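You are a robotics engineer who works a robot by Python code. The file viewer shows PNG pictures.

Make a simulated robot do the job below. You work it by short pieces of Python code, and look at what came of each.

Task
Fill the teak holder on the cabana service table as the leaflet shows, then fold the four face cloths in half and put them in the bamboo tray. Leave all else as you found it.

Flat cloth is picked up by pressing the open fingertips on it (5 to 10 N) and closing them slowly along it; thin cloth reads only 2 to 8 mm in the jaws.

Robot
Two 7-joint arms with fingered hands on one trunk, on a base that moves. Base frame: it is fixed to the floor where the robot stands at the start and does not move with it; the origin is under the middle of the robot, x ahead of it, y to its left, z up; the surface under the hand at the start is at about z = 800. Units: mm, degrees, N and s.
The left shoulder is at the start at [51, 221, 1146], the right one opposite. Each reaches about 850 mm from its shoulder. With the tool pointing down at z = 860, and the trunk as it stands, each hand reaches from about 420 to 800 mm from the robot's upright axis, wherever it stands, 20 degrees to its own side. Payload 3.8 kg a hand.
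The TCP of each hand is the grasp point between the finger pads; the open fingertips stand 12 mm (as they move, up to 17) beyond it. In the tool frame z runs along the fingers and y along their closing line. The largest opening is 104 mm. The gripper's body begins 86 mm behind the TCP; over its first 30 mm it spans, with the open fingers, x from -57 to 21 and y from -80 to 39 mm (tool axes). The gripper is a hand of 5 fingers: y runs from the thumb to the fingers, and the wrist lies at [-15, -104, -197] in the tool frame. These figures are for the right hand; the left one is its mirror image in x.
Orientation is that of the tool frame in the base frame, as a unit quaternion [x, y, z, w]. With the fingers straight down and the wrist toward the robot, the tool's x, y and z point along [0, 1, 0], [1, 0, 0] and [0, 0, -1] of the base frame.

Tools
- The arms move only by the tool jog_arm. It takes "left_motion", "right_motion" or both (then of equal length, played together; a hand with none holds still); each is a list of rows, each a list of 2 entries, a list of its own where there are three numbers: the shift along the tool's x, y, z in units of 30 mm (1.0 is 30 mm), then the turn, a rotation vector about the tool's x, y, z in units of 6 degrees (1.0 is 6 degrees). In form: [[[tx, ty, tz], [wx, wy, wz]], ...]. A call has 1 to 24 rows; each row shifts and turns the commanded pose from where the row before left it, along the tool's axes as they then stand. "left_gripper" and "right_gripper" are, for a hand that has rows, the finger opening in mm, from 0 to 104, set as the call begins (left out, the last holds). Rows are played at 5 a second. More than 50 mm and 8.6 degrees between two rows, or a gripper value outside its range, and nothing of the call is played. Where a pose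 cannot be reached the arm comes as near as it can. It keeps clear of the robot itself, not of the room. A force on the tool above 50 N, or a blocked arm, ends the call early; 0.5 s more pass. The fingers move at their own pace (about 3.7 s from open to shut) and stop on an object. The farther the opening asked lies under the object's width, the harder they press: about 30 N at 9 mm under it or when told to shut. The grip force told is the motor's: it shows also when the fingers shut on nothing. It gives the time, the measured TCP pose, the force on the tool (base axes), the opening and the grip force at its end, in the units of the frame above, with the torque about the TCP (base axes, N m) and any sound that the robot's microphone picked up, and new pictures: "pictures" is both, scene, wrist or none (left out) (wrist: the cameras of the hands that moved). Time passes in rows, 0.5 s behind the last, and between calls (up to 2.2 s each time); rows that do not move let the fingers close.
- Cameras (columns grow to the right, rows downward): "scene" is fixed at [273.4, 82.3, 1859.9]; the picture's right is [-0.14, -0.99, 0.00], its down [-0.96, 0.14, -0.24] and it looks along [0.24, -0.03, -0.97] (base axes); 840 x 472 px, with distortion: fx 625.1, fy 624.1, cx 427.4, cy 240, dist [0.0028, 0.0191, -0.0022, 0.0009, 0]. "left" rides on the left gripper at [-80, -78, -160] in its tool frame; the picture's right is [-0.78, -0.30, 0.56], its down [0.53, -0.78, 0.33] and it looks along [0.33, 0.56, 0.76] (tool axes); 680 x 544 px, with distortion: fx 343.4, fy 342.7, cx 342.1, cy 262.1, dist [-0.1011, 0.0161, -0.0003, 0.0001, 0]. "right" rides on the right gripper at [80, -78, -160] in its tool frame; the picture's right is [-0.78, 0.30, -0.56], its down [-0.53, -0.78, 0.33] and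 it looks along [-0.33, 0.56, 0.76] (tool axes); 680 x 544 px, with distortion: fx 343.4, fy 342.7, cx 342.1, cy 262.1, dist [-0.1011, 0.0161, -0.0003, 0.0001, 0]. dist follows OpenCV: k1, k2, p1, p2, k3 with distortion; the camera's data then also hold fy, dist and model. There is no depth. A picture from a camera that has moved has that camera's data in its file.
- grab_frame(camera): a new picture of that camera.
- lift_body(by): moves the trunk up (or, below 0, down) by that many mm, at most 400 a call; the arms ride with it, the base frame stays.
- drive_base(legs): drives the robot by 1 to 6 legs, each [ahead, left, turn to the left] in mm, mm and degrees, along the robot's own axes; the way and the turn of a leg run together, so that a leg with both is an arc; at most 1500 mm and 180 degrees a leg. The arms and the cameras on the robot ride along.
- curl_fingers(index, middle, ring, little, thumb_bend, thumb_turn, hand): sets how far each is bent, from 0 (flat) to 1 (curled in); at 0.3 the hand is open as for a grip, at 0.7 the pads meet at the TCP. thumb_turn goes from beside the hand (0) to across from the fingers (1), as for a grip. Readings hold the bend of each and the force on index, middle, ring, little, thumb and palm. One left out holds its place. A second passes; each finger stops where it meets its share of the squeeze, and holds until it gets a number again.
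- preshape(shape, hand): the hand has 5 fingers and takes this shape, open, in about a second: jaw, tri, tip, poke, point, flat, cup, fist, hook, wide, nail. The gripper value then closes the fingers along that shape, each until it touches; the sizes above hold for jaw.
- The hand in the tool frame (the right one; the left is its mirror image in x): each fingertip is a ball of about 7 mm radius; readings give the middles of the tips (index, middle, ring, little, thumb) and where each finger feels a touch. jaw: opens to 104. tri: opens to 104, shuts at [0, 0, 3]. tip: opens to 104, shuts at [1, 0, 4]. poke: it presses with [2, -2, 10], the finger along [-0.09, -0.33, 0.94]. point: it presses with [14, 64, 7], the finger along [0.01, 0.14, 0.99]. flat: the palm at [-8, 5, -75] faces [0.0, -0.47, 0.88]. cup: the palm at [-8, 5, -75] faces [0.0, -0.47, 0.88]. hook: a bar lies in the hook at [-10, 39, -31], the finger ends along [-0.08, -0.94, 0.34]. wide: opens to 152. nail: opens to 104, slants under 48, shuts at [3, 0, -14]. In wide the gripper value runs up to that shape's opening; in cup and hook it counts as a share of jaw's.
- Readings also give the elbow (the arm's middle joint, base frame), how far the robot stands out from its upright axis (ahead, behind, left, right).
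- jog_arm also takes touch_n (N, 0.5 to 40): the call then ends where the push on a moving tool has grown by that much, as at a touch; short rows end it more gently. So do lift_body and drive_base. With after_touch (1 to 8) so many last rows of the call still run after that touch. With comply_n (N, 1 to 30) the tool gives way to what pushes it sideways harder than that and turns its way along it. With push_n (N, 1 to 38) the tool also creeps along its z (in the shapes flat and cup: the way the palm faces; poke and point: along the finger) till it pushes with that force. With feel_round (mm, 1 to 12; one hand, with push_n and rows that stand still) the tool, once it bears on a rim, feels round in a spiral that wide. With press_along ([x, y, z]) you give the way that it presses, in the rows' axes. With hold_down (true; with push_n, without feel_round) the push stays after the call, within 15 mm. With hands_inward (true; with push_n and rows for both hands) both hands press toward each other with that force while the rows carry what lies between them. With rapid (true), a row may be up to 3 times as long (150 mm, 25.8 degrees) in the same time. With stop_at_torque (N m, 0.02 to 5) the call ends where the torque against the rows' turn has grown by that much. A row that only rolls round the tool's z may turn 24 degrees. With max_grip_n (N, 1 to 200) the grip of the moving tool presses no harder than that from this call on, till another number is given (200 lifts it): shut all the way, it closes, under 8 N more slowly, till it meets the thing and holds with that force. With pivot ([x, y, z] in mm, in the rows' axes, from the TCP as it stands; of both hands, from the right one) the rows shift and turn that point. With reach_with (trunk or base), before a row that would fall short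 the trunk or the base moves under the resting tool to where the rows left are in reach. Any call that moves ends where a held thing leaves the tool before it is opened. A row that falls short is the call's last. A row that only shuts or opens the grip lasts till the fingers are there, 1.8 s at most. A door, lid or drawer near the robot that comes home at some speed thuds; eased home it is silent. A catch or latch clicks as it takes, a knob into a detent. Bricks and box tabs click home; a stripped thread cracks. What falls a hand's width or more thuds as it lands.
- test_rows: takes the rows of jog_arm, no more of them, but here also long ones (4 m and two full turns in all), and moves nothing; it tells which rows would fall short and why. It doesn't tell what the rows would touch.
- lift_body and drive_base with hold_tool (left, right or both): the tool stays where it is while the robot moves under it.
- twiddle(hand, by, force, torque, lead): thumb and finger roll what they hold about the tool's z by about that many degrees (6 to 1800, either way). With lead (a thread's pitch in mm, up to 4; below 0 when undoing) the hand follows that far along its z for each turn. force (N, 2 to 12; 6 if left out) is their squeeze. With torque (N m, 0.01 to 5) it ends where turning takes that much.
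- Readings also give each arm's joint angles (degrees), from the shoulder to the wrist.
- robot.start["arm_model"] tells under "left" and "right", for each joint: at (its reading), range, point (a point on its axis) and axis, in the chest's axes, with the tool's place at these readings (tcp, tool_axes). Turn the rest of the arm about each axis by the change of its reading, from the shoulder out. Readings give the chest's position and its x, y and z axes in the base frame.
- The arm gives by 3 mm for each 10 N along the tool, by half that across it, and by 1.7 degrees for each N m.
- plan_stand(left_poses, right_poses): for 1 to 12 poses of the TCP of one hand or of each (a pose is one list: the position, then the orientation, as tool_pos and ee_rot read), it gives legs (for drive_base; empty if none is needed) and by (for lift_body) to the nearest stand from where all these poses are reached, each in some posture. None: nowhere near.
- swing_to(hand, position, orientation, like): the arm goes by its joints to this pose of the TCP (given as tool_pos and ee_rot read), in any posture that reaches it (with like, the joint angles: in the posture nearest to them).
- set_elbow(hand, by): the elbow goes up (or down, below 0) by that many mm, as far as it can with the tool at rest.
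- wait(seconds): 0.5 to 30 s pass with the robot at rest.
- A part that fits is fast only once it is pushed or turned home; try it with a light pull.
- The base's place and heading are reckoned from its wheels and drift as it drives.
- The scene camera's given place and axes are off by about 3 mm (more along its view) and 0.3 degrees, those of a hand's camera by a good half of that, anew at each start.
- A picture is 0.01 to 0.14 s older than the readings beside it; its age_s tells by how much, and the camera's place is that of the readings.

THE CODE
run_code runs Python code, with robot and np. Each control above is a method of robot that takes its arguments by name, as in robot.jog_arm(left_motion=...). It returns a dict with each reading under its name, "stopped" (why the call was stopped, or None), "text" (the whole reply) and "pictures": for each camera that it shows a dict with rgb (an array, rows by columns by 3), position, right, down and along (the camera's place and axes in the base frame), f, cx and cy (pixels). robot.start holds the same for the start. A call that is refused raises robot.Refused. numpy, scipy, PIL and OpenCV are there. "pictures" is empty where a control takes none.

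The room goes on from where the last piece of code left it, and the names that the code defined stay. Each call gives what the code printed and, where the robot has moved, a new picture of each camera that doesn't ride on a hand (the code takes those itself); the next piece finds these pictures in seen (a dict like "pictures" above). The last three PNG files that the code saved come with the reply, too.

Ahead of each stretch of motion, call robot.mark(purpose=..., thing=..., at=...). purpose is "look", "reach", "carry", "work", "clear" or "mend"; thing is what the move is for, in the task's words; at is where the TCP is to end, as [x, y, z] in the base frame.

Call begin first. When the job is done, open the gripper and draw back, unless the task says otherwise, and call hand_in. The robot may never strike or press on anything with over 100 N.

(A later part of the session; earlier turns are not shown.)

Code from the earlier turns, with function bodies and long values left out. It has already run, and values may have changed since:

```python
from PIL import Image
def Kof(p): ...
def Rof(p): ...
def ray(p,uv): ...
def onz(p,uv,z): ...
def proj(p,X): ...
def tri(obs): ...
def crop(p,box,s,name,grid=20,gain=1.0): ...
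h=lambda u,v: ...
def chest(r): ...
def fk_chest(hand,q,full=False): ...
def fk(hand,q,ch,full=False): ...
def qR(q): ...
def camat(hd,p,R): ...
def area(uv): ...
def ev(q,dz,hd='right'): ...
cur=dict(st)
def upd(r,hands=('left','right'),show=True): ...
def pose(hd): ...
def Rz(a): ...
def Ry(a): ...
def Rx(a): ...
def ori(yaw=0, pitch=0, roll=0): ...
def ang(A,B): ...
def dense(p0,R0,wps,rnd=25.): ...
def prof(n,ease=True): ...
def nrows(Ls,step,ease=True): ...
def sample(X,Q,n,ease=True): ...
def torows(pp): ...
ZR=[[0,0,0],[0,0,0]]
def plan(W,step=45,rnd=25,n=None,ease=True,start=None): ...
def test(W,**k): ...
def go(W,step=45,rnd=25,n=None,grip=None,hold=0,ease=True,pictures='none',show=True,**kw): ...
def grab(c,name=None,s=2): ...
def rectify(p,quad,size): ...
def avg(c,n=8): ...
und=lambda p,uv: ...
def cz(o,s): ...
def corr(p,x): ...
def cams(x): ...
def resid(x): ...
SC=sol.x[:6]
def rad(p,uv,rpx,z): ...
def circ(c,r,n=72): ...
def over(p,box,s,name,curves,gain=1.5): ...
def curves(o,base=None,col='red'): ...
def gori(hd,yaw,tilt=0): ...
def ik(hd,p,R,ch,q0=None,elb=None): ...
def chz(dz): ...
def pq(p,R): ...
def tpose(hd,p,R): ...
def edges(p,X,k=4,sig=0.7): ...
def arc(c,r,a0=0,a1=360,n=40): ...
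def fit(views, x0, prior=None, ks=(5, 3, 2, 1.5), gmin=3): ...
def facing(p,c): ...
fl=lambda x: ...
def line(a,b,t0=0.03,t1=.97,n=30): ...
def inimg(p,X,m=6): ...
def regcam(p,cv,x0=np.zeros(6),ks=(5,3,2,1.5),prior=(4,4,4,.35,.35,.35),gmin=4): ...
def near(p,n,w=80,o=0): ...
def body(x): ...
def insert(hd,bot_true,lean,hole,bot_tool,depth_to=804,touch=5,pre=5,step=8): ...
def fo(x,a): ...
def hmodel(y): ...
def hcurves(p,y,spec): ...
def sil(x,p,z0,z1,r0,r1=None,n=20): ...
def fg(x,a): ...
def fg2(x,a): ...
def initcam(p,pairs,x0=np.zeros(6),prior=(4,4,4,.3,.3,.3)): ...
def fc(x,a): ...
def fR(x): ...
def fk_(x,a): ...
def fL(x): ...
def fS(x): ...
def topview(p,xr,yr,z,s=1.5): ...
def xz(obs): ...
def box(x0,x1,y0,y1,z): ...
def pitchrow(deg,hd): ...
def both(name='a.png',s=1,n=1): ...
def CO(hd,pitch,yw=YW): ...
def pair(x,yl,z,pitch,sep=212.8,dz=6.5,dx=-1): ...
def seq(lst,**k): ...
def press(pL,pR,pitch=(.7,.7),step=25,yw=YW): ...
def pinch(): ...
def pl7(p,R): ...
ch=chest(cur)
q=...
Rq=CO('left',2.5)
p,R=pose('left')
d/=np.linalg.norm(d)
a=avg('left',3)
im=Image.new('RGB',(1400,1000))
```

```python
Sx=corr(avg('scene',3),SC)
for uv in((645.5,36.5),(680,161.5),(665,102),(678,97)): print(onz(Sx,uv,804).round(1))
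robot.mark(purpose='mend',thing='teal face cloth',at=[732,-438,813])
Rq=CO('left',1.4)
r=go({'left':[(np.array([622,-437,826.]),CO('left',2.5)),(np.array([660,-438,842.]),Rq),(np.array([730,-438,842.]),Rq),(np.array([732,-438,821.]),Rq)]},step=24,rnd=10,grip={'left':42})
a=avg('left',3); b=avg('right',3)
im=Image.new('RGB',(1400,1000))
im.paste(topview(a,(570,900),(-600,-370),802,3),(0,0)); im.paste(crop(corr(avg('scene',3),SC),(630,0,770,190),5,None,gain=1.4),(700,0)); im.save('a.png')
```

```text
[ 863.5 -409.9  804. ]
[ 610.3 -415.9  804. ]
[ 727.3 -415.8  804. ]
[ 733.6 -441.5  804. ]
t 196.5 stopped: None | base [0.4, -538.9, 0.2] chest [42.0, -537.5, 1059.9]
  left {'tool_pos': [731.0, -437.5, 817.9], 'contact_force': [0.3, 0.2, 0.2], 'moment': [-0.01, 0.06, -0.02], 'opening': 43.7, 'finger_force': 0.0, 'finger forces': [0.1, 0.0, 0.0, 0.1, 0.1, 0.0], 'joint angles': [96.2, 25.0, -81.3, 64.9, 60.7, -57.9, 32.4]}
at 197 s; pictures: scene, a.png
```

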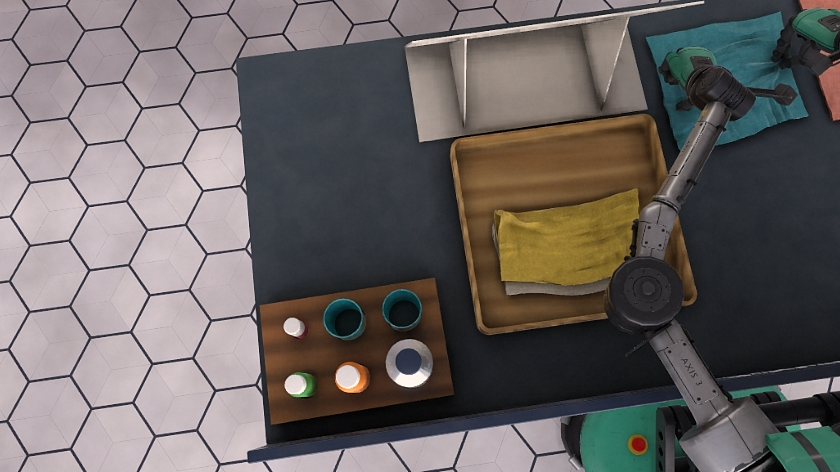

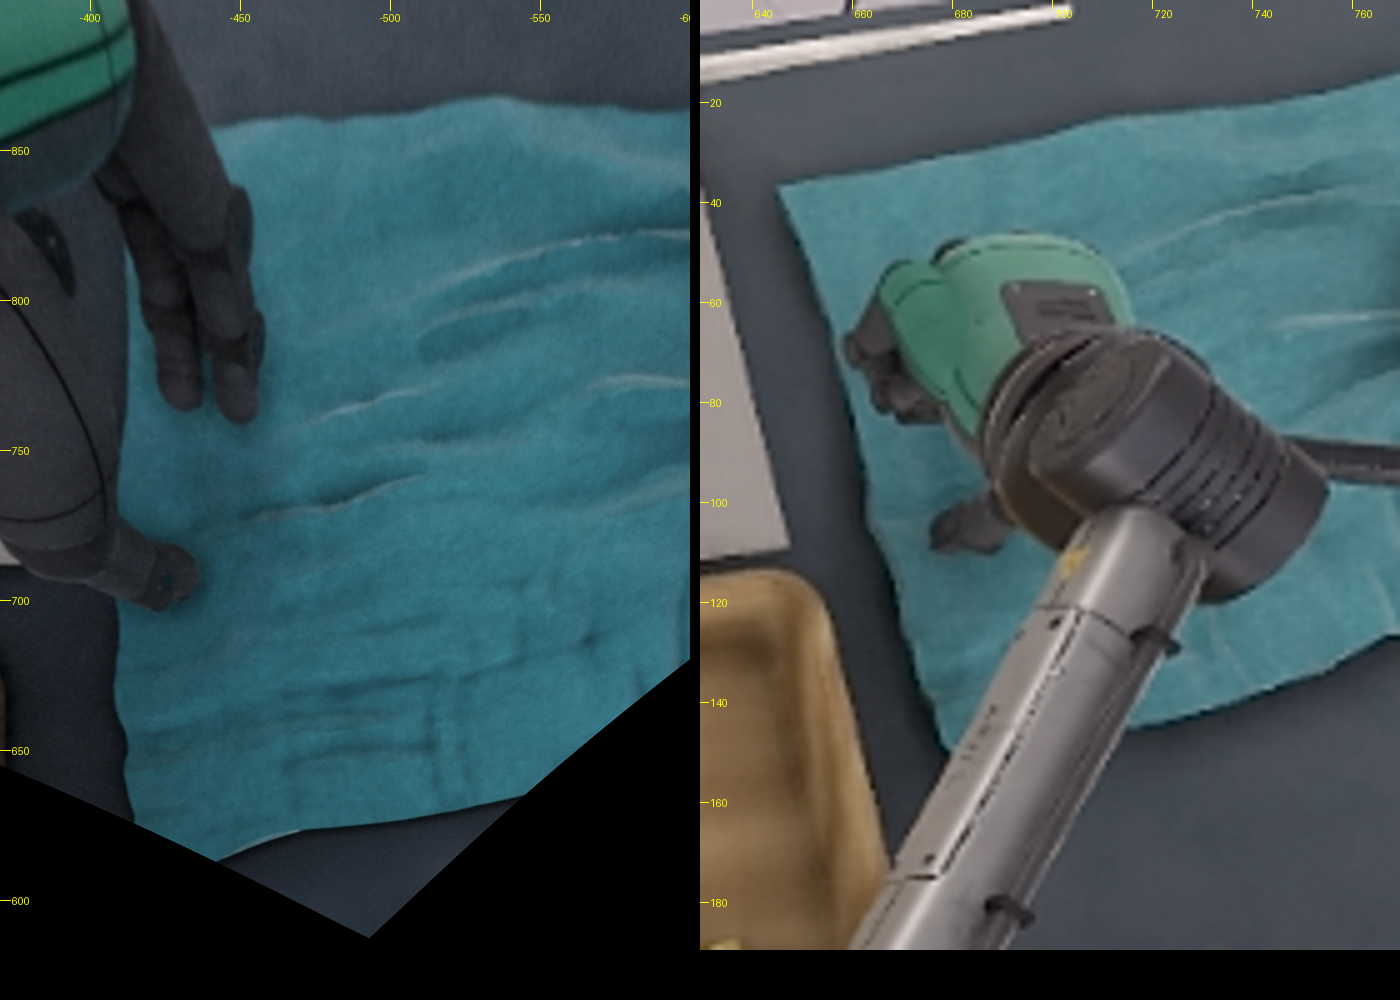

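```python
robot.mark(purpose='mend',thing='teal face cloth',at=[733,-438,812])
r=upd(robot.jog_arm(left_motion=[[[0,2/30,1.5/30],[0,0,0]]]+[ZR]*5,push_n=7),['left'])
hd='left'; p,R=pose(hd); off=-1000*cur[hd+'_moment'][1]/cur[hd+'_contact_force'][2]
print('load offset x',round(off,1),'pitch',np.degrees(np.arcsin(R[0,2]))); print((np.array(cur[hd+'_fingertips'])@R.T+p).round(1)[[0,1,4]].tolist())
```

```text
t 198.3 stopped: None | base [0.4, -538.9, 0.2] chest [41.0, -537.7, 1059.7]
  left {'tool_pos': [733.0, -438.6, 812.3], 'contact_force': [-1.6, 0.2, 7.7], 'moment': [0.05, 0.15, 0.01], 'opening': 39.3, 'finger_force': 0.0, 'finger forces': [0.0, 0.0, 0.0, 0.0, 0.1, 0.1], 'joint angles': [95.6, 24.2, -81.2, 63.5, 60.5, -57.3, 31.9]}
load offset x -19.5 pitch 1.2684553288861438
[[758.9, -451.6, 807.5], [762.2, -435.8, 808.8], [704.8, -432.6, 808.8]]
at 198 s; pictures: scene
```

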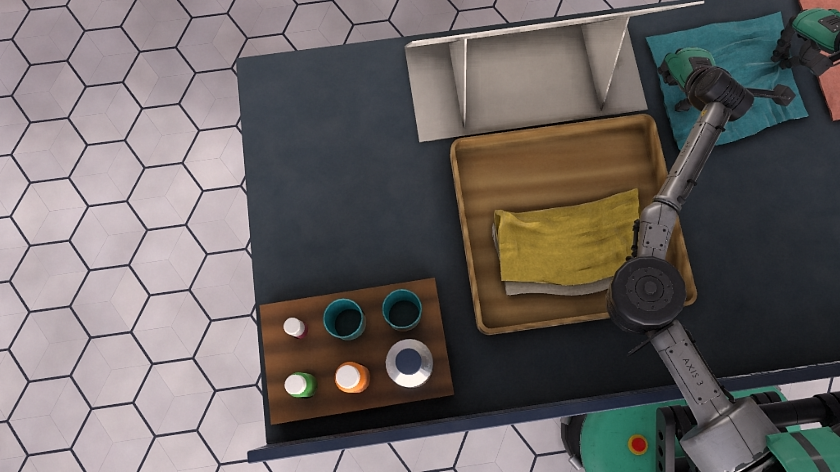

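```python
rows=[pitchrow(d,'left') if d else ZR for d in (0,0,0,.15,.25,.4,.5,.6,0,0)]
r=upd(robot.jog_arm(left_motion=rows,left_gripper=0,push_n=7,max_grip_n=14),['left'])
for hd in('left','right'): print(hd,cur[hd+'_fingertips'],cur[hd+'_bend'],r.get(hd+'_touch'))
a,b=both('a.png',1,3)
```

```text
t 202.2 stopped: None | base [0.4, -538.9, 0.2] chest [41.1, -537.8, 1059.7]
  left {'tool_pos': [733.0, -439.2, 812.7], 'contact_force': [-1.0, -0.8, 7.9], 'moment': [0.07, 0.1, 0.01], 'opening': 0.0, 'finger_force': 13.6, 'finger forces': [0.0, 0.1, 0.0, 0.0, 0.1, 0.0], 'joint angles': [95.1, 25.6, -81.2, 66.0, 58.6, -55.8, 33.9]}
left [[-6.3, -4.1, 1.9], [9.9, -1.7, 2.8], [24.9, -5.2, -64.6], [36.4, -5.9, -69.9], [-0.3, -15.6, 1.3]] [0.72, 0.72, 1.0, 1.0, 0.62, 1.0] None
right [[8.2, 0.9, 4.1], [-9.2, -0.4, 3.1], [-24.5, -4.1, -64.8], [-36.6, -5.5, -70.2], [1.2, -14.6, 2.0]] [0.7, 0.72, 1.0, 1.0, 0.64, 1.0] None
at 202 s; pictures: scene, a.png
```

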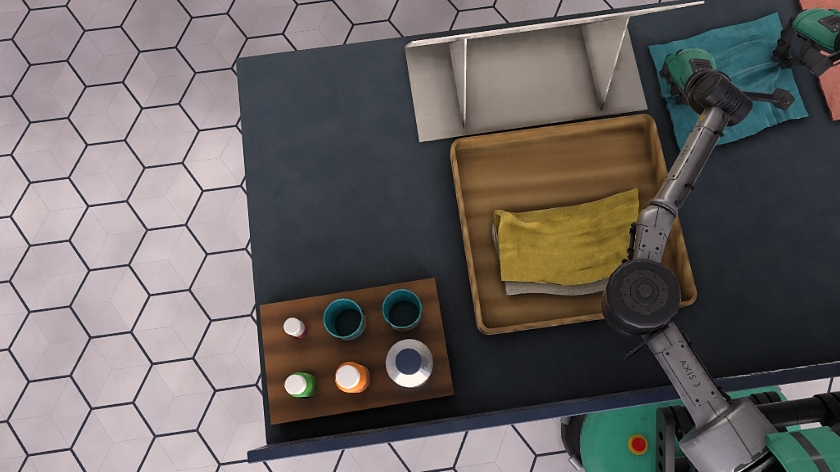

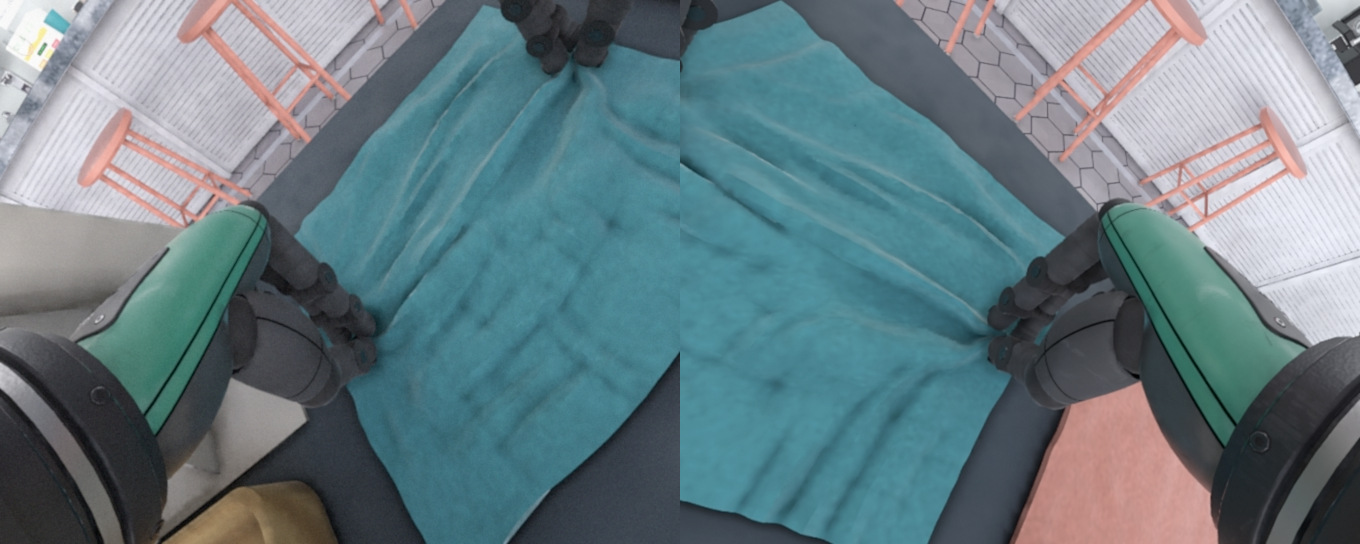

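```python
im=Image.new('RGB',(1400,950))
im.paste(crop(a,(290,260,430,450),5,None,gain=1.8),(0,0)); im.paste(crop(corr(avg('scene',3),SC),(630,0,770,190),5,None,gain=1.4),(700,0)); im.save('a.png')
print(pose('left')[0],pose('right')[0],cur['right_contact_force'])
```

```text
[ 733.  -439.2  812.7] [ 773.3 -633.4  818.8] [4.6, 2.1, 7.6]
at 202 s; pictures: a.png
```

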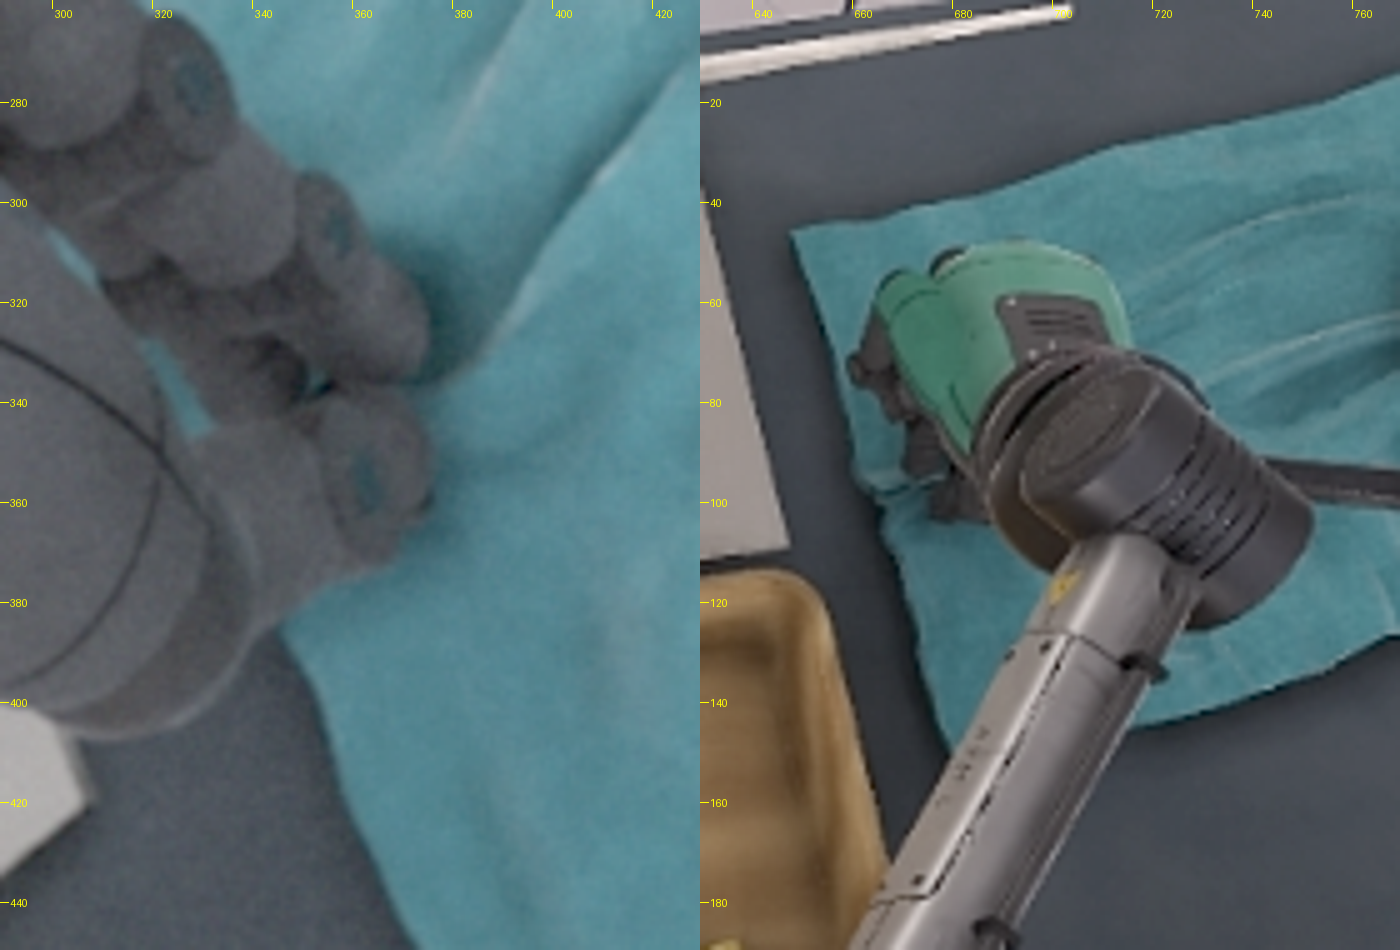

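```python
pl,Rl=pose('left'); pr,Rr=pose('right')
robot.mark(purpose='work',thing='teal face cloth',at=[730,-439,850])
r=go({'left':[(pl+[-2,0,40],Rl)],'right':[(pr+[-10,-1,40],Rr)]},step=11)
for hd in('left','right'): print(hd,cur[hd+'_fingertips'],cur[hd+'_bend'],r.get(hd+'_touch'))
a,b=both('a.png',1,3)
```

```text
t 204.6 stopped: None | base [0.4, -538.9, 0.1] chest [42.8, -538.0, 1059.6]
  left {'tool_pos': [730.5, -437.7, 847.7], 'contact_force': [0.2, -1.2, -0.3], 'moment': [0.02, 0.01, 0.01], 'opening': 0.0, 'finger_force': 13.7, 'finger forces': [0.0, 0.0, 0.0, 0.1, 0.0, 0.1], 'joint angles': [97.6, 26.6, -79.2, 68.1, 60.0, -59.9, 33.2]}
  right {'tool_pos': [763.5, -636.3, 852.2], 'contact_force': [-0.3, 0.5, -0.2], 'moment': [0.07, -0.05, 0.01], 'opening': 0.0, 'finger_force': 26.0, 'finger forces': [0.0, 0.0, 0.0, 0.1, 0.0, 0.1], 'joint angles': [89.5, 13.7, -54.3, 50.7, 46.4, -67.1, 17.6]}
left [[-6.2, -4.9, 1.1], [9.3, -1.2, 3.9], [24.9, -5.2, -64.6], [36.4, -5.9, -69.9], [-0.8, -13.9, 1.6]] [0.72, 0.72, 1.0, 1.0, 0.63, 1.0] None
right [[8.2, 0.9, 4.1], [-8.8, -0.9, 4.1], [-24.5, -4.1, -64.8], [-36.6, -5.5, -70.2], [1.2, -14.6, 2.0]] [0.7, 0.72, 1.0, 1.0, 0.64, 1.0] None
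at 205 s; pictures: scene, a.png
```

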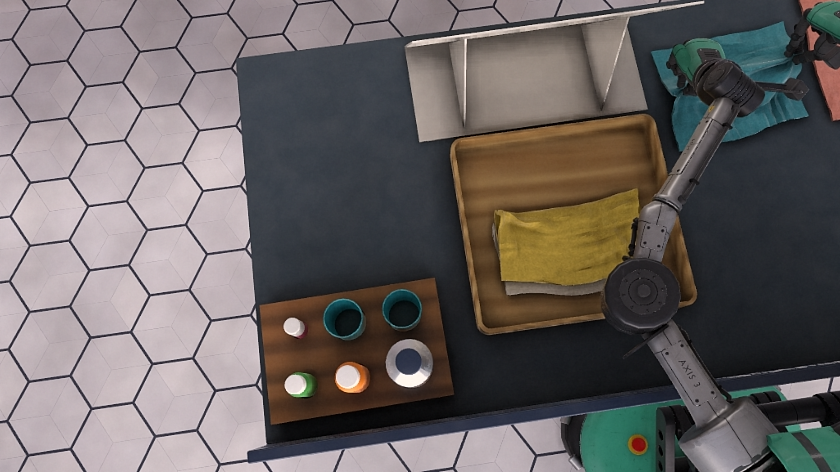

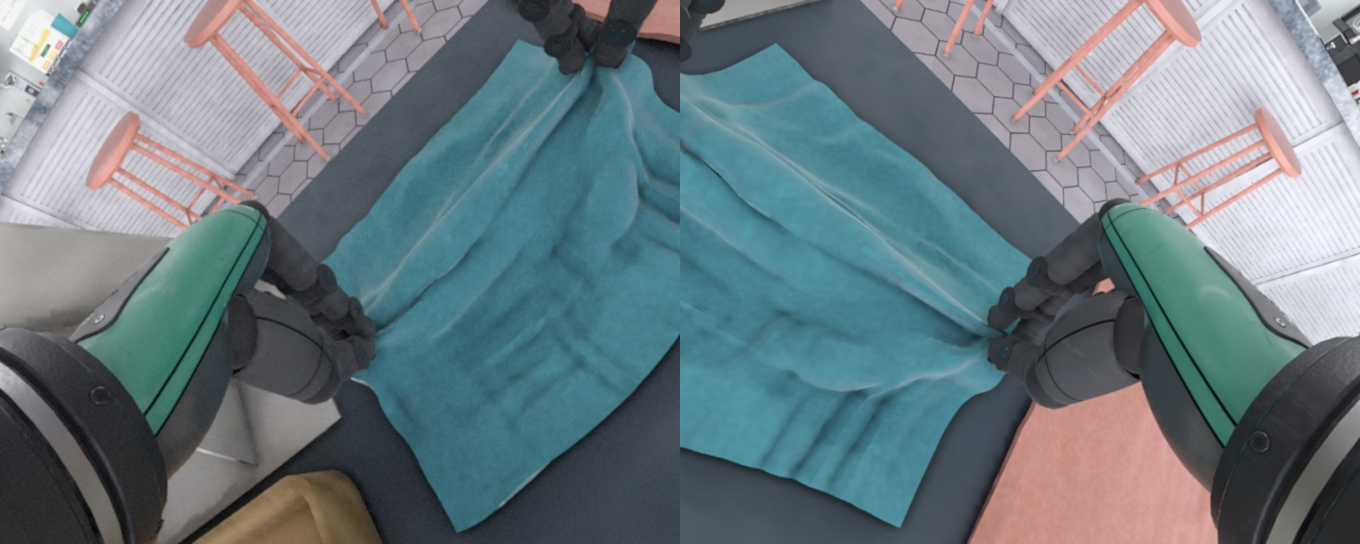

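```python
def segd(a,b,c0,c1):
    t=np.linspace(0,1,30)[:,None]; A=a+(b-a)*t; C=c0+(c1-c0)*t
    return np.linalg.norm(A[:,None]-C[None],axis=2).min()
F0,F1=np.array([320,107,830.]),np.array([320,107,975.])
def sim(steps):
    q={hd:np.array(cur[hd+'_joint angles']) for hd in('left','right')}
    for (by,dz,x,y,z,pi) in steps:
        c,C=chz(dz); ch=(c+[0,by,0],C); Pq=pair(x,y,z,pi,sep=201); s=''
        for hd in('left','right'):
            q[hd],e=ik(hd,*Pq[hd],ch,q[hd]); o=fk(hd,q[hd],ch,True)[2]
            s+=f' | e={e:.0f} q={q[hd].round(0)} elb={o[3].round(0)}'
            if hd=='left': s+=f' flask {min(segd(o[3],o[5],F0,F1),segd(o[1],o[3],F0,F1)):.0f}'
        print(by,dz,x,y,z,s)
pre=[(-539,-92,660,-438,915,3),(-539,-92,595,-438,1000,3)]
for dz,by in((-92,-390),(0,-380),(96,-373)):
    print('---'); sim(pre+[(by,dz,595,-438+539+by,1000,3),(by,dz,620,-190,1000,6),(by,dz,655,-85,990,10),(by,dz,655,-85,940,10),(by,dz,600,-85,880,12),(by,dz,548,-85,838,15)])
```

```text
---
-539 -92 660 -438 915  | e=0 q=[100.  36. -78.  88.  62. -70.  41.] elb=[ 326. -169. 1047.] flask 285 | e=0 q=[ 83.  29. -52.  88.  47. -83.  32.] elb=[ 331. -881.  979.]
-539 -92 595 -438 1000  | e=0 q=[108.  41. -73. 100.  68. -82.  46.] elb=[ 310. -147. 1080.] flask 275 | e=0 q=[ 89.  32. -48. 100.  53. -97.  38.] elb=[ 330. -896. 1009.]
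-390 -92 595 -289 1000  | e=0 q=[108.  41. -73. 100.  68. -82.  46.] elb=[ 310.    2. 1080.] flask 149 | e=0 q=[ 89.  32. -48. 100.  53. -97.  38.] elb=[ 330. -747. 1009.]
-390 -92 620 -190 1000  | e=0 q=[105.  53. -71.  99.  70. -75.  33.] elb=[ 269.   49. 1069.] flask 122 | e=0 q=[ 94.  17. -55.  89.  45. -94.  42.] elb=[ 359. -672. 1023.]
-390 -92 655 -85 990  | e=0 q=[102.  61. -70.  90.  74. -65.  17.] elb=[ 238.   74. 1058.] flask 118 | e=0 q=[ 98.  -1. -61.  68.  37. -84.  45.] elb=[ 365. -581. 1043.]
-390 -92 655 -85 940  | e=0 q=[ 97.  63. -72.  93.  72. -59.  19.] elb=[ 229.   80. 1044.] flask 104 | e=0 q=[ 93.   1. -64.  71.  34. -81.  48.] elb=[ 364. -590. 1015.]
-390 -92 600 -85 880  | e=0 q=[ 90.  76. -75. 109.  64. -49.  29.] elb=[ 172.  107. 1036.] flask 97 | e=0 q=[ 85.   7. -69.  89.  27. -85.  58.] elb=[ 355. -621.  970.]
-390 -92 548 -85 838  | e=0 q=[ 84.  86. -79. 122.  51. -40.  40.] elb=[ 121.  120. 1041.] flask 102 | e=0 q=[ 79.  11. -75. 102.  19. -88.  66.] elb=[ 343. -639.  940.]
---
-539 -92 660 -438 915  | e=0 q=[100.  36. -78.  88.  62. -70.  41.] elb=[ 326. -169. 1047.] flask 285 | e=0 q=[ 83.  29. -52.  88.  47. -83.  32.] elb=[ 331. -881.  979.]
-539 -92 595 -438 1000  | e=0 q=[108.  41. -73. 100.  68. -82.  46.] elb=[ 310. -147. 1080.] flask 275 | e=0 q=[ 89.  32. -48. 100.  53. -97.  38.] elb=[ 330. -896. 1009.]
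-380 0 595 -279 1000  | e=0 q=[ 96.  42. -80. 100.  60. -71.  48.] elb=[ 287.   15. 1142.] flask 194 | e=0 q=[ 76.  35. -53. 100.  47. -85.  38.] elb=[ 292. -748. 1066.]
-380 0 620 -190 1000  | e=0 q=[ 94.  53. -79.  98.  63. -63.  37.] elb=[ 251.   55. 1138.] flask 185 | e=0 q=[ 80.  20. -59.  89.  39. -83.  43.] elb=[ 324. -679. 1072.]
-380 0 655 -85 990  | e=0 q=[ 91.  60. -77.  89.  70. -52.  20.] elb=[ 222.   79. 1132.] flask 177 | e=0 q=[ 84.   1. -64.  68.  32. -75.  46.] elb=[ 338. -582. 1089.]
-380 0 655 -85 940  | e=0 q=[ 87.  60. -79.  88.  66. -47.  22.] elb=[ 220.   79. 1118.] flask 156 | e=0 q=[ 80.   2. -67.  68.  29. -71.  48.] elb=[ 332. -585. 1066.]
-380 0 600 -85 880  | e=0 q=[ 78.  69. -82. 102.  52. -39.  36.] elb=[ 175.  104. 1106.] flask 130 | e=0 q=[ 71.   8. -72.  83.  20. -73.  58.] elb=[ 316. -616. 1022.]
-380 0 548 -85 838  | e=0 q=[ 69.  77. -82. 113.  32. -33.  53.] elb=[ 136.  118. 1103.] flask 114 | e=0 q=[ 65.  12. -78.  94.  10. -76.  67.] elb=[ 298. -635.  992.]
---
-539 -92 660 -438 915  | e=0 q=[100.  36. -78.  88.  62. -70.  41.] elb=[ 326. -169. 1047.] flask 285 | e=0 q=[ 83.  29. -52.  88.  47. -83.  32.] elb=[ 331. -881.  979.]
-539 -92 595 -438 1000  | e=0 q=[108.  41. -73. 100.  68. -82.  46.] elb=[ 310. -147. 1080.] flask 275 | e=0 q=[ 89.  32. -48. 100.  53. -97.  38.] elb=[ 330. -896. 1009.]
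-373 96 595 -272 1000  | e=0 q=[ 84.  39. -86.  93.  53. -60.  50.] elb=[ 268.   11. 1207.] flask 257 | e=0 q=[ 64.  35. -60.  94.  42. -72.  39.] elb=[ 257. -739. 1135.]
-373 96 620 -190 1000  | e=0 q=[ 83.  48. -86.  91.  56. -52.  41.] elb=[ 240.   46. 1209.] flask 251 | e=0 q=[ 68.  21. -64.  83.  34. -71.  43.] elb=[ 287. -672. 1135.]
-373 96 655 -85 990  | e=0 q=[ 81.  54. -85.  80.  65. -40.  23.] elb=[ 218.   67. 1206.] flask 231 | e=0 q=[ 72.   0. -68.  59.  27. -63.  46.] elb=[ 303. -567. 1151.]
-373 96 655 -85 940  | e=0 q=[ 76.  52. -86.  77.  62. -34.  24.] elb=[ 221.   61. 1188.] flask 206 | e=0 q=[ 69.  -1. -70.  55.  24. -58.  48.] elb=[ 296. -561. 1133.]
-373 96 600 -85 880  | e=0 q=[ 64.  59. -83.  88.  42. -29.  41.] elb=[ 182.   83. 1163.] flask 160 | e=0 q=[ 59.   5. -74.  69.  12. -59.  59.] elb=[ 275. -592. 1089.]
-373 96 548 -85 838  | e=0 q=[ 49.  64. -75.  96.  18. -26.  59.] elb=[ 142.   98. 1143.] flask 130 | e=0 q=[ 52.   9. -79.  78.   1. -62.  69.] elb=[ 251. -612. 1057.]
at 205 s; pictures: none, as the robot has not moved
```

```python
def two(xl,xr,z,pi,y=-438,sep=200.5,dz=5):
    s=np.sqrt(sep**2-(xr-xl+3)**2)
    return {'left':(np.array([xl,y,z],float),CO('left',pi)),'right':(np.array([xr,y-s,z+dz],float),CO('right',pi))}
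ps=[two(700,724,888,3),two(660,672,914,3),two(612,612,930,4),two(596,593,965,5),two(596,593,1005,5)]
W={hd:[q[hd] for q in ps] for hd in('left','right')}
test(W,step=20,rnd=20)
robot.mark(purpose='work',thing='teal face cloth',at=[596,-438,1005])
r=go(W,step=20,rnd=20)
print(cur['left_elbow'],cur['right_elbow'])
for hd in('left','right'): print(hd,cur[hd+'_fingertips'])
a,b=both('a.png',1,3)
```

```text
15 rows: every row is in reach
left fingertips at the last pose, as now bent (base frame): [[590.0, -442.0, 1004.0], [597.0, -429.0, 1002.0], [591.0, -412.0, 1070.0], [592.0, -400.0, 1075.0], [582.0, -436.0, 1002.0]]
right fingertips at the last pose, as now bent (base frame): [[592.0, -630.0, 1006.0], [594.0, -648.0, 1007.0], [588.0, -665.0, 1075.0], [588.0, -677.0, 1080.0], [578.0, -641.0, 1007.0]]
t 208.3 stopped: None | base [0.4, -538.9, 0.1] chest [42.2, -537.9, 1061.1]
  left {'tool_pos': [596.0, -437.7, 1004.8], 'contact_force': [-0.1, -1.0, -0.3], 'moment': [-0.01, -0.01, 0.0], 'opening': 0.0, 'finger_force': 13.9, 'finger forces': [0.0, 0.1, 0.0, 0.1, 0.1, 0.1], 'joint angles': [109.1, 42.1, -71.6, 103.1, 66.2, -82.3, 47.2]}
  right {'tool_pos': [592.9, -638.9, 1010.3], 'contact_force': [-0.2, 0.5, -0.2], 'moment': [0.06, -0.04, 0.0], 'opening': 0.0, 'finger_force': 26.3, 'finger forces': [0.0, 0.0, 0.0, 0.0, 0.1, 0.0], 'joint angles': [89.8, 33.0, -46.2, 103.5, 52.0, -97.3, 38.2]}
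[314.0, -141.0, 1077.9] [334.9, -899.1, 1004.1]
left [[-6.2, -4.9, 1.1], [9.3, -1.2, 3.9], [24.9, -5.2, -64.6], [36.4, -5.9, -69.9], [-0.8, -13.9, 1.6]]
right [[8.2, 0.9, 4.1], [-8.8, -0.9, 4.1], [-24.5, -4.1, -64.8], [-36.6, -5.5, -70.2], [1.7, -14.7, 1.2]]
at 210 s; pictures: scene, a.png
```

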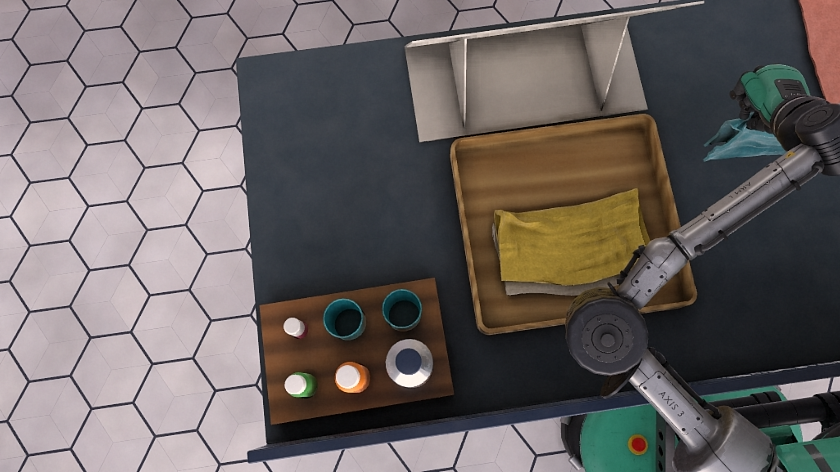

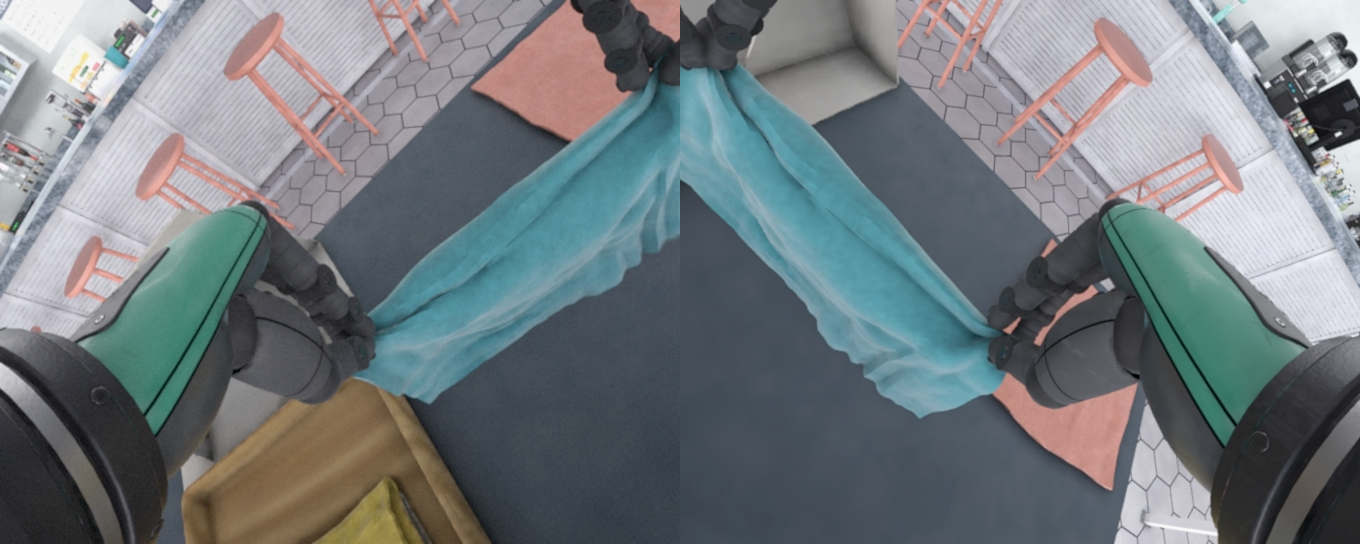

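```python
Sx=corr(avg('scene',4),SC)
crop(Sx,(680,90,810,190),9,'b.png',gain=1.4)
print('near-left corner',tri([(a,(430,403)),(Sx,(704,160.5))]))
print('near-right corner', onz(b,(240,417),890), onz(b,(240,417),880))
```

```text
near-left corner (array([ 577.5, -416.7,  884.7]), [2.9, 2.9])
near-right corner [ 555.5 -658.9  890. ] [ 558.  -661.9  880. ]
at 210 s; pictures: b.png
```

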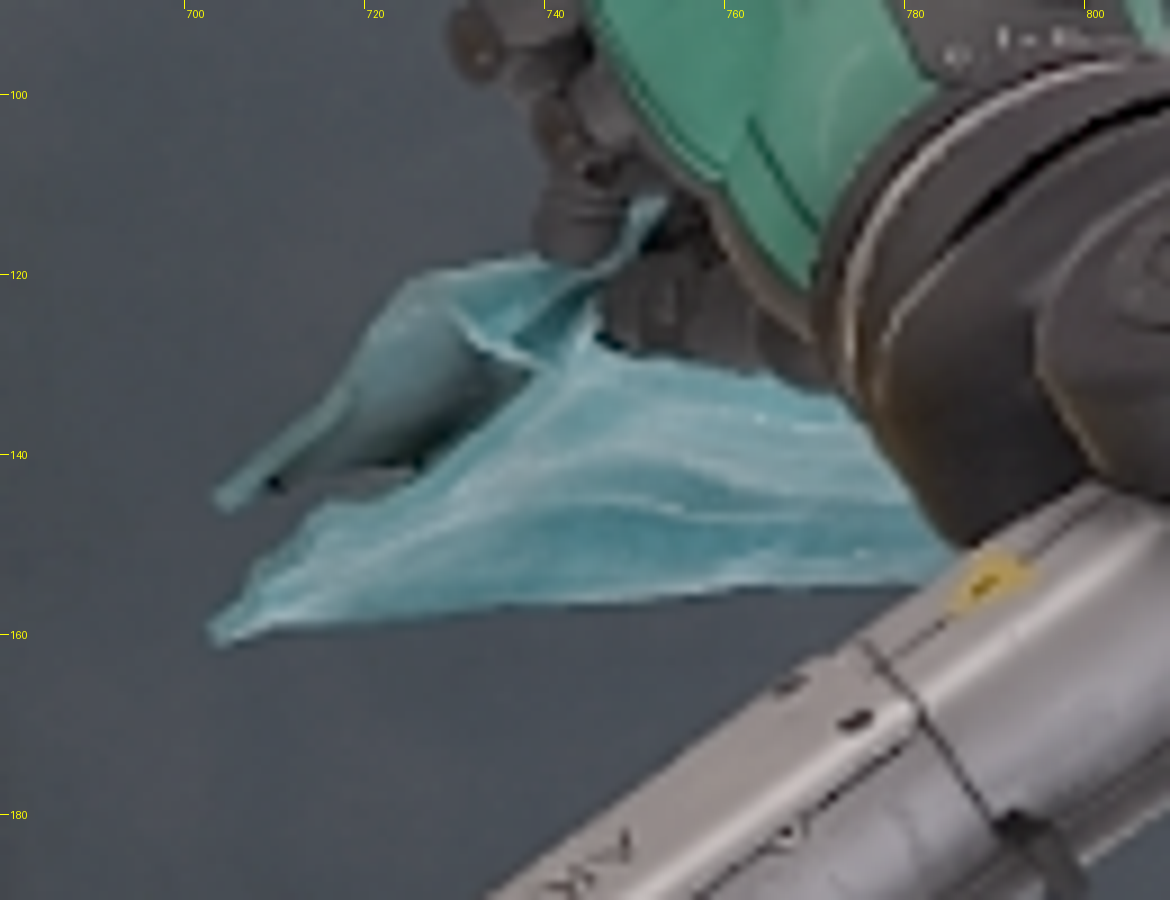

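```python
robot.mark(purpose='carry',thing='teal face cloth',at=[596,-272,1005])
r=upd(robot.lift_body(by=140,hold_tool='both'))
assert not r['stopped']
r=upd(robot.drive_base(legs=[[0,162,0]]))
print(cur['left_elbow'],cur['right_elbow'])
a,b=both('a.png',1,2)
```

```text
t 212.3 stopped: None | base [0.4, -538.9, 0.1] chest [-7.8, -538.2, 1207.8]
  left {'tool_pos': [596.2, -437.8, 1004.3], 'contact_force': [0.1, -1.0, -0.3], 'moment': [0.0, 0.02, 0.0], 'opening': 0.0, 'finger_force': 14.5, 'finger forces': [0.1, 0.1, 0.1, 0.0, 0.1, 0.1], 'joint angles': [89.5, 40.9, -85.2, 96.7, 54.5, -63.0, 50.5]}
  right {'tool_pos': [592.8, -638.8, 1009.2], 'contact_force': [-0.1, 0.6, -0.2], 'moment': [0.04, -0.04, 0.0], 'opening': 0.0, 'finger_force': 26.0, 'finger forces': [0.0, 0.0, 0.1, 0.0, 0.0, 0.0], 'joint angles': [68.3, 35.9, -57.4, 97.8, 43.0, -76.0, 39.1]}
t 214.8 stopped: None | base [-2.3, -377.9, 0.3] chest [-9.7, -376.6, 1207.7]
  left {'tool_pos': [594.3, -275.1, 1005.3], 'contact_force': [-0.3, -1.0, -0.1], 'moment': [-0.04, 0.0, -0.01], 'opening': 0.0, 'finger_force': 14.2, 'finger forces': [0.0, 0.0, 0.1, 0.0, 0.0, 0.0], 'joint angles': [89.6, 40.8, -85.3, 96.8, 54.4, -63.2, 50.5]}
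  right {'tool_pos': [590.9, -476.6, 1009.7], 'contact_force': [-0.1, 0.8, 0.0], 'moment': [0.04, -0.02, -0.02], 'opening': 0.0, 'finger_force': 26.5, 'finger forces': [0.1, 0.0, 0.0, 0.0, 0.0, 0.0], 'joint angles': [68.3, 35.9, -57.4, 97.9, 43.0, -76.0, 39.1]}
[267.9, 15.1, 1184.9] [263.1, -747.1, 1107.0]
at 216 s; pictures: scene, a.png
```

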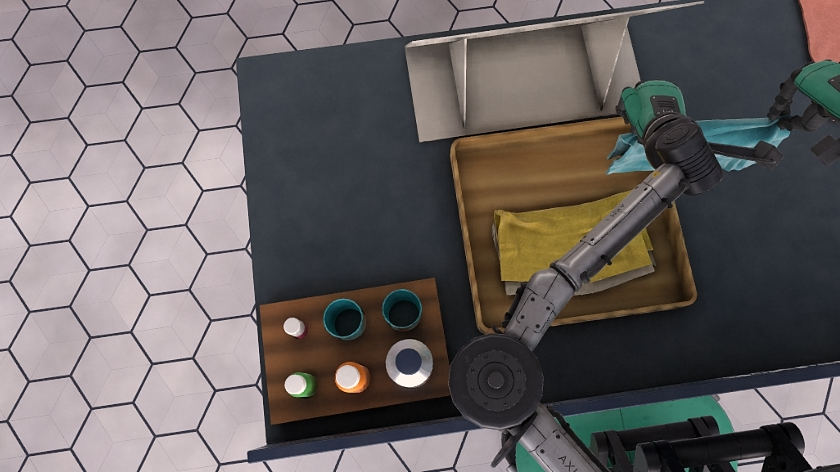

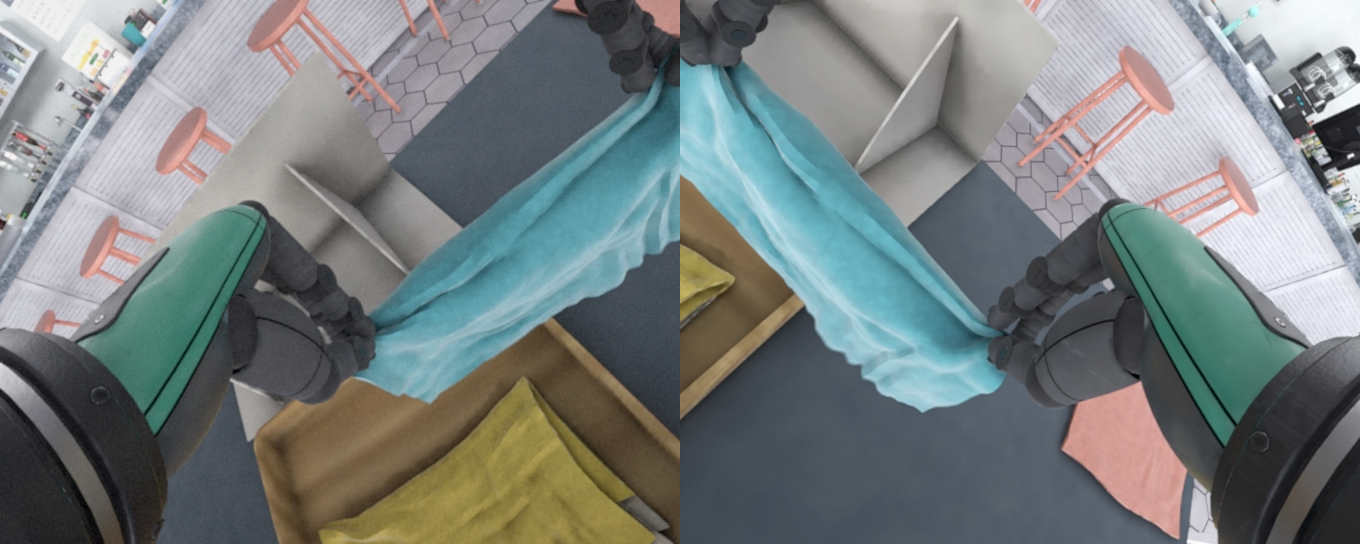

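```python
K=dict(sep=201,dz=4.5,dx=-3)
W=seq([(625,-160,1002,10),(655,-86,992,14),(672,-86,975,16)],**K)
test(W,step=28,rnd=40)
W2=seq([(625,-160,1002,10),(655,-86,992,14),(692,-86,960,16),(692,-86,930,16),(640,-86,915,16),(548,-86,838,16)],**K); test(W2,step=45)
robot.mark(purpose='carry',thing='teal face cloth',at=[672,-86,975])
r=go(W,step=28,rnd=40)
print(cur['left_elbow'],cur['right_elbow'])
a,b=both('a.png',1,3); Sx=corr(avg('scene',3),SC)
crop(Sx,(430,50,730,310),4.5,'b.png',gain=1.3)
```

```text
10 rows: every row is in reach
left fingertips at the last pose, as now bent (base frame): [[666.0, -91.0, 973.0], [674.0, -77.0, 972.0], [654.0, -60.0, 1038.0], [654.0, -48.0, 1043.0], [659.0, -84.0, 970.0]]
right fingertips at the last pose, as now bent (base frame): [[669.0, -277.0, 976.0], [670.0, -295.0, 976.0], [652.0, -312.0, 1043.0], [651.0, -324.0, 1048.0], [655.0, -288.0, 974.0]]
12 rows: every row is in reach
left fingertips at the last pose, as now bent (base frame): [[542.0, -91.0, 836.0], [550.0, -77.0, 835.0], [530.0, -60.0, 901.0], [530.0, -48.0, 906.0], [535.0, -84.0, 833.0]]
right fingertips at the last pose, as now bent (base frame): [[545.0, -278.0, 839.0], [547.0, -296.0, 839.0], [528.0, -312.0, 906.0], [527.0, -324.0, 911.0], [531.0, -288.0, 837.0]]
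t 218.6 stopped: None | base [-2.3, -378.0, 0.3] chest [-9.9, -375.8, 1207.9]
  left {'tool_pos': [671.0, -85.6, 975.1], 'contact_force': [-0.1, -1.0, -0.2], 'moment': [-0.02, 0.01, 0.0], 'opening': 0.0, 'finger_force': 14.1, 'finger forces': [0.0, 0.0, 0.1, 0.0, 0.1, 0.1], 'joint angles': [82.9, 55.2, -84.1, 81.7, 60.4, -36.0, 25.7]}
  right {'tool_pos': [668.6, -286.6, 979.6], 'contact_force': [-0.2, 0.4, 0.0], 'moment': [0.06, -0.02, 0.03], 'opening': 0.0, 'finger_force': 26.6, 'finger forces': [0.1, 0.0, 0.0, 0.1, 0.0, 0.1], 'joint angles': [73.9, 1.0, -67.6, 61.6, 20.9, -62.0, 49.2]}
[214.9, 69.1, 1168.0] [308.1, -574.0, 1110.9]
at 220 s; pictures: scene, a.png, b.png
```

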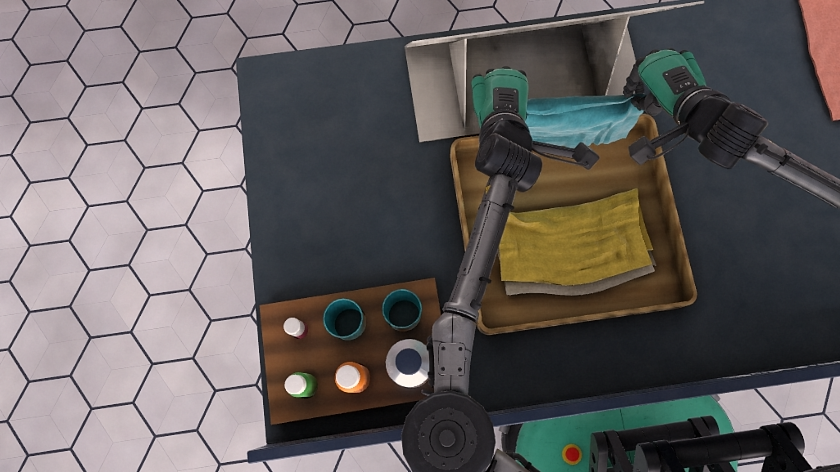

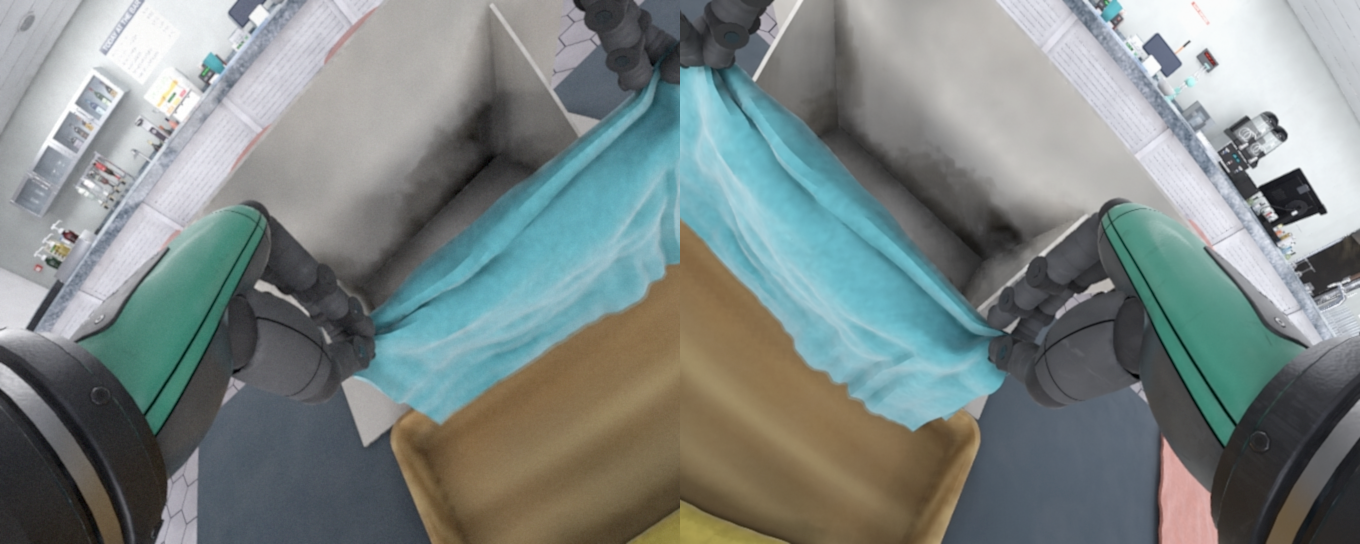

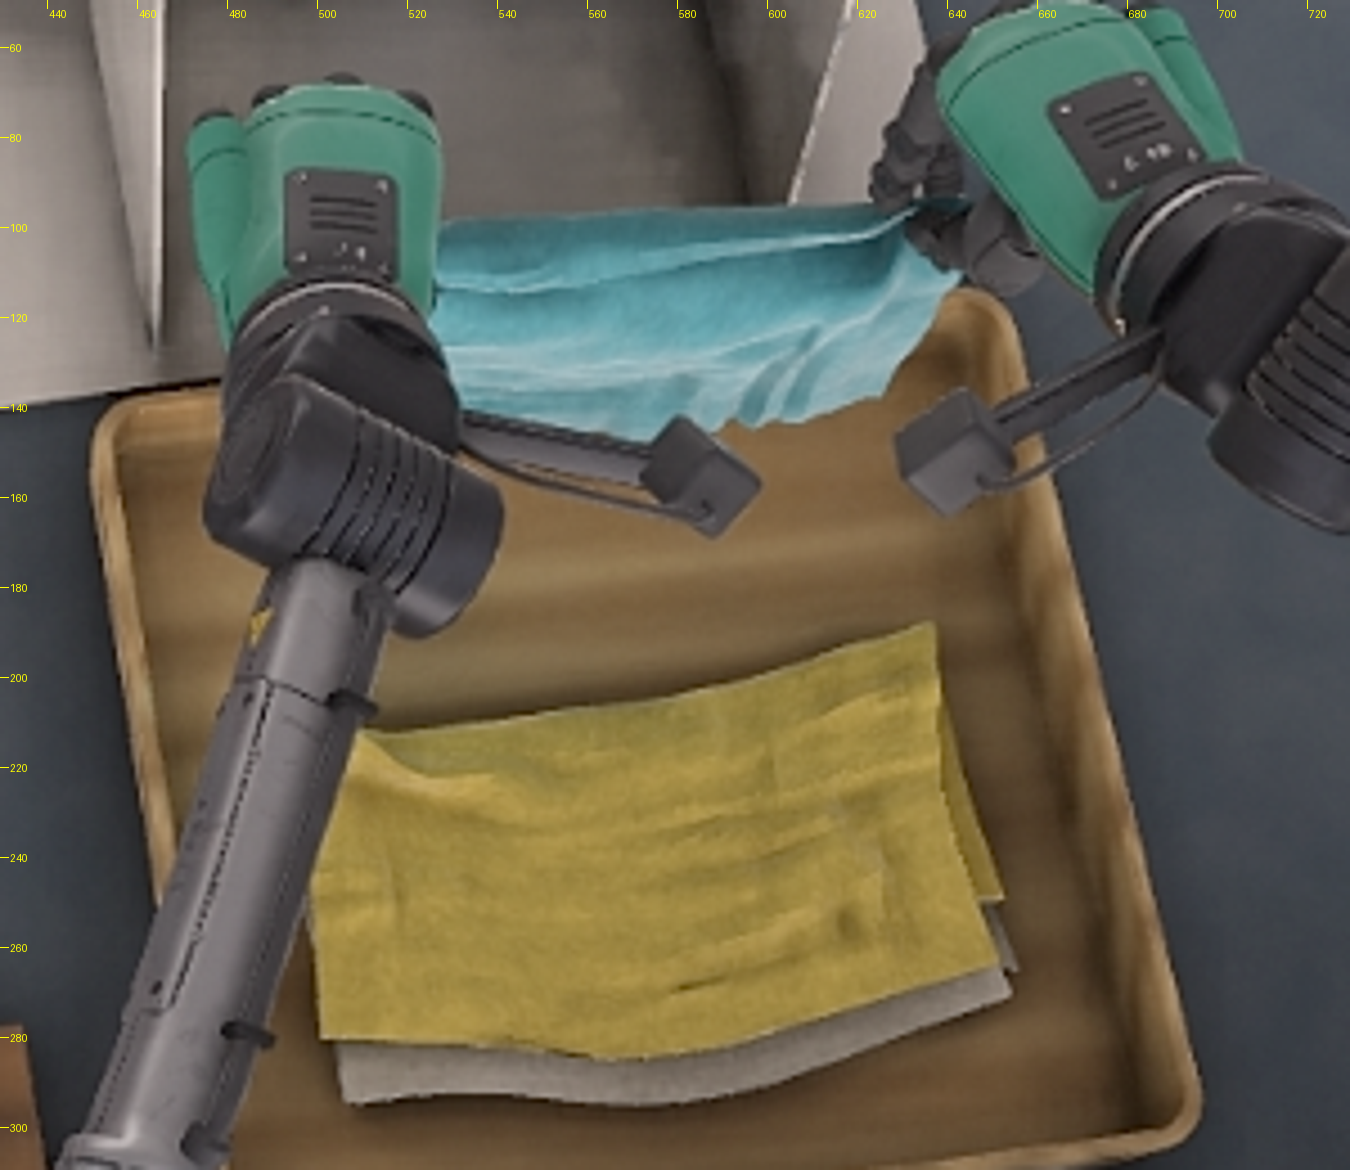

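```python
im=Image.new('RGB',(1400,1100))
im.paste(crop(b,(60,280,340,450),5,None,gain=1.0),(0,0)); im.paste(crop(Sx,(560,110,660,150),6,None,gain=1.0),(0,860)); im.save('a.png')
print('right corner',tri([(b,(235,431)),(Sx,(625.5,138))]))
print('left corner',[onz(a,(440,425),z).round(0) for z in(845,855,865)])
for z in (847,): print('rim',onz(Sx,(640,115),z),onz(Sx,(470,137.5),z))
print('floor far edge',onz(Sx,(630,127),811),onz(Sx,(470,148),811))
print('yellow fold',[onz(Sx,uv,826).round(0) for uv in((637,188),(570,206),(515,212))])
```

```text
right corner (array([ 655.5, -316.5,  833.1]), [2.3, 2.3])
left corner [array([657., -60., 845.]), array([653., -63., 855.]), array([648., -67., 865.])]
rim [ 691.  -346.9  847. ] [691.8 -46.5 847. ]
floor far edge [ 685.5 -339.3  811. ] [686.7 -48.  811. ]
yellow fold [array([ 566., -321.,  826.]), array([ 551., -200.,  826.]), array([ 554., -104.,  826.])]
at 220 s; pictures: a.png
```

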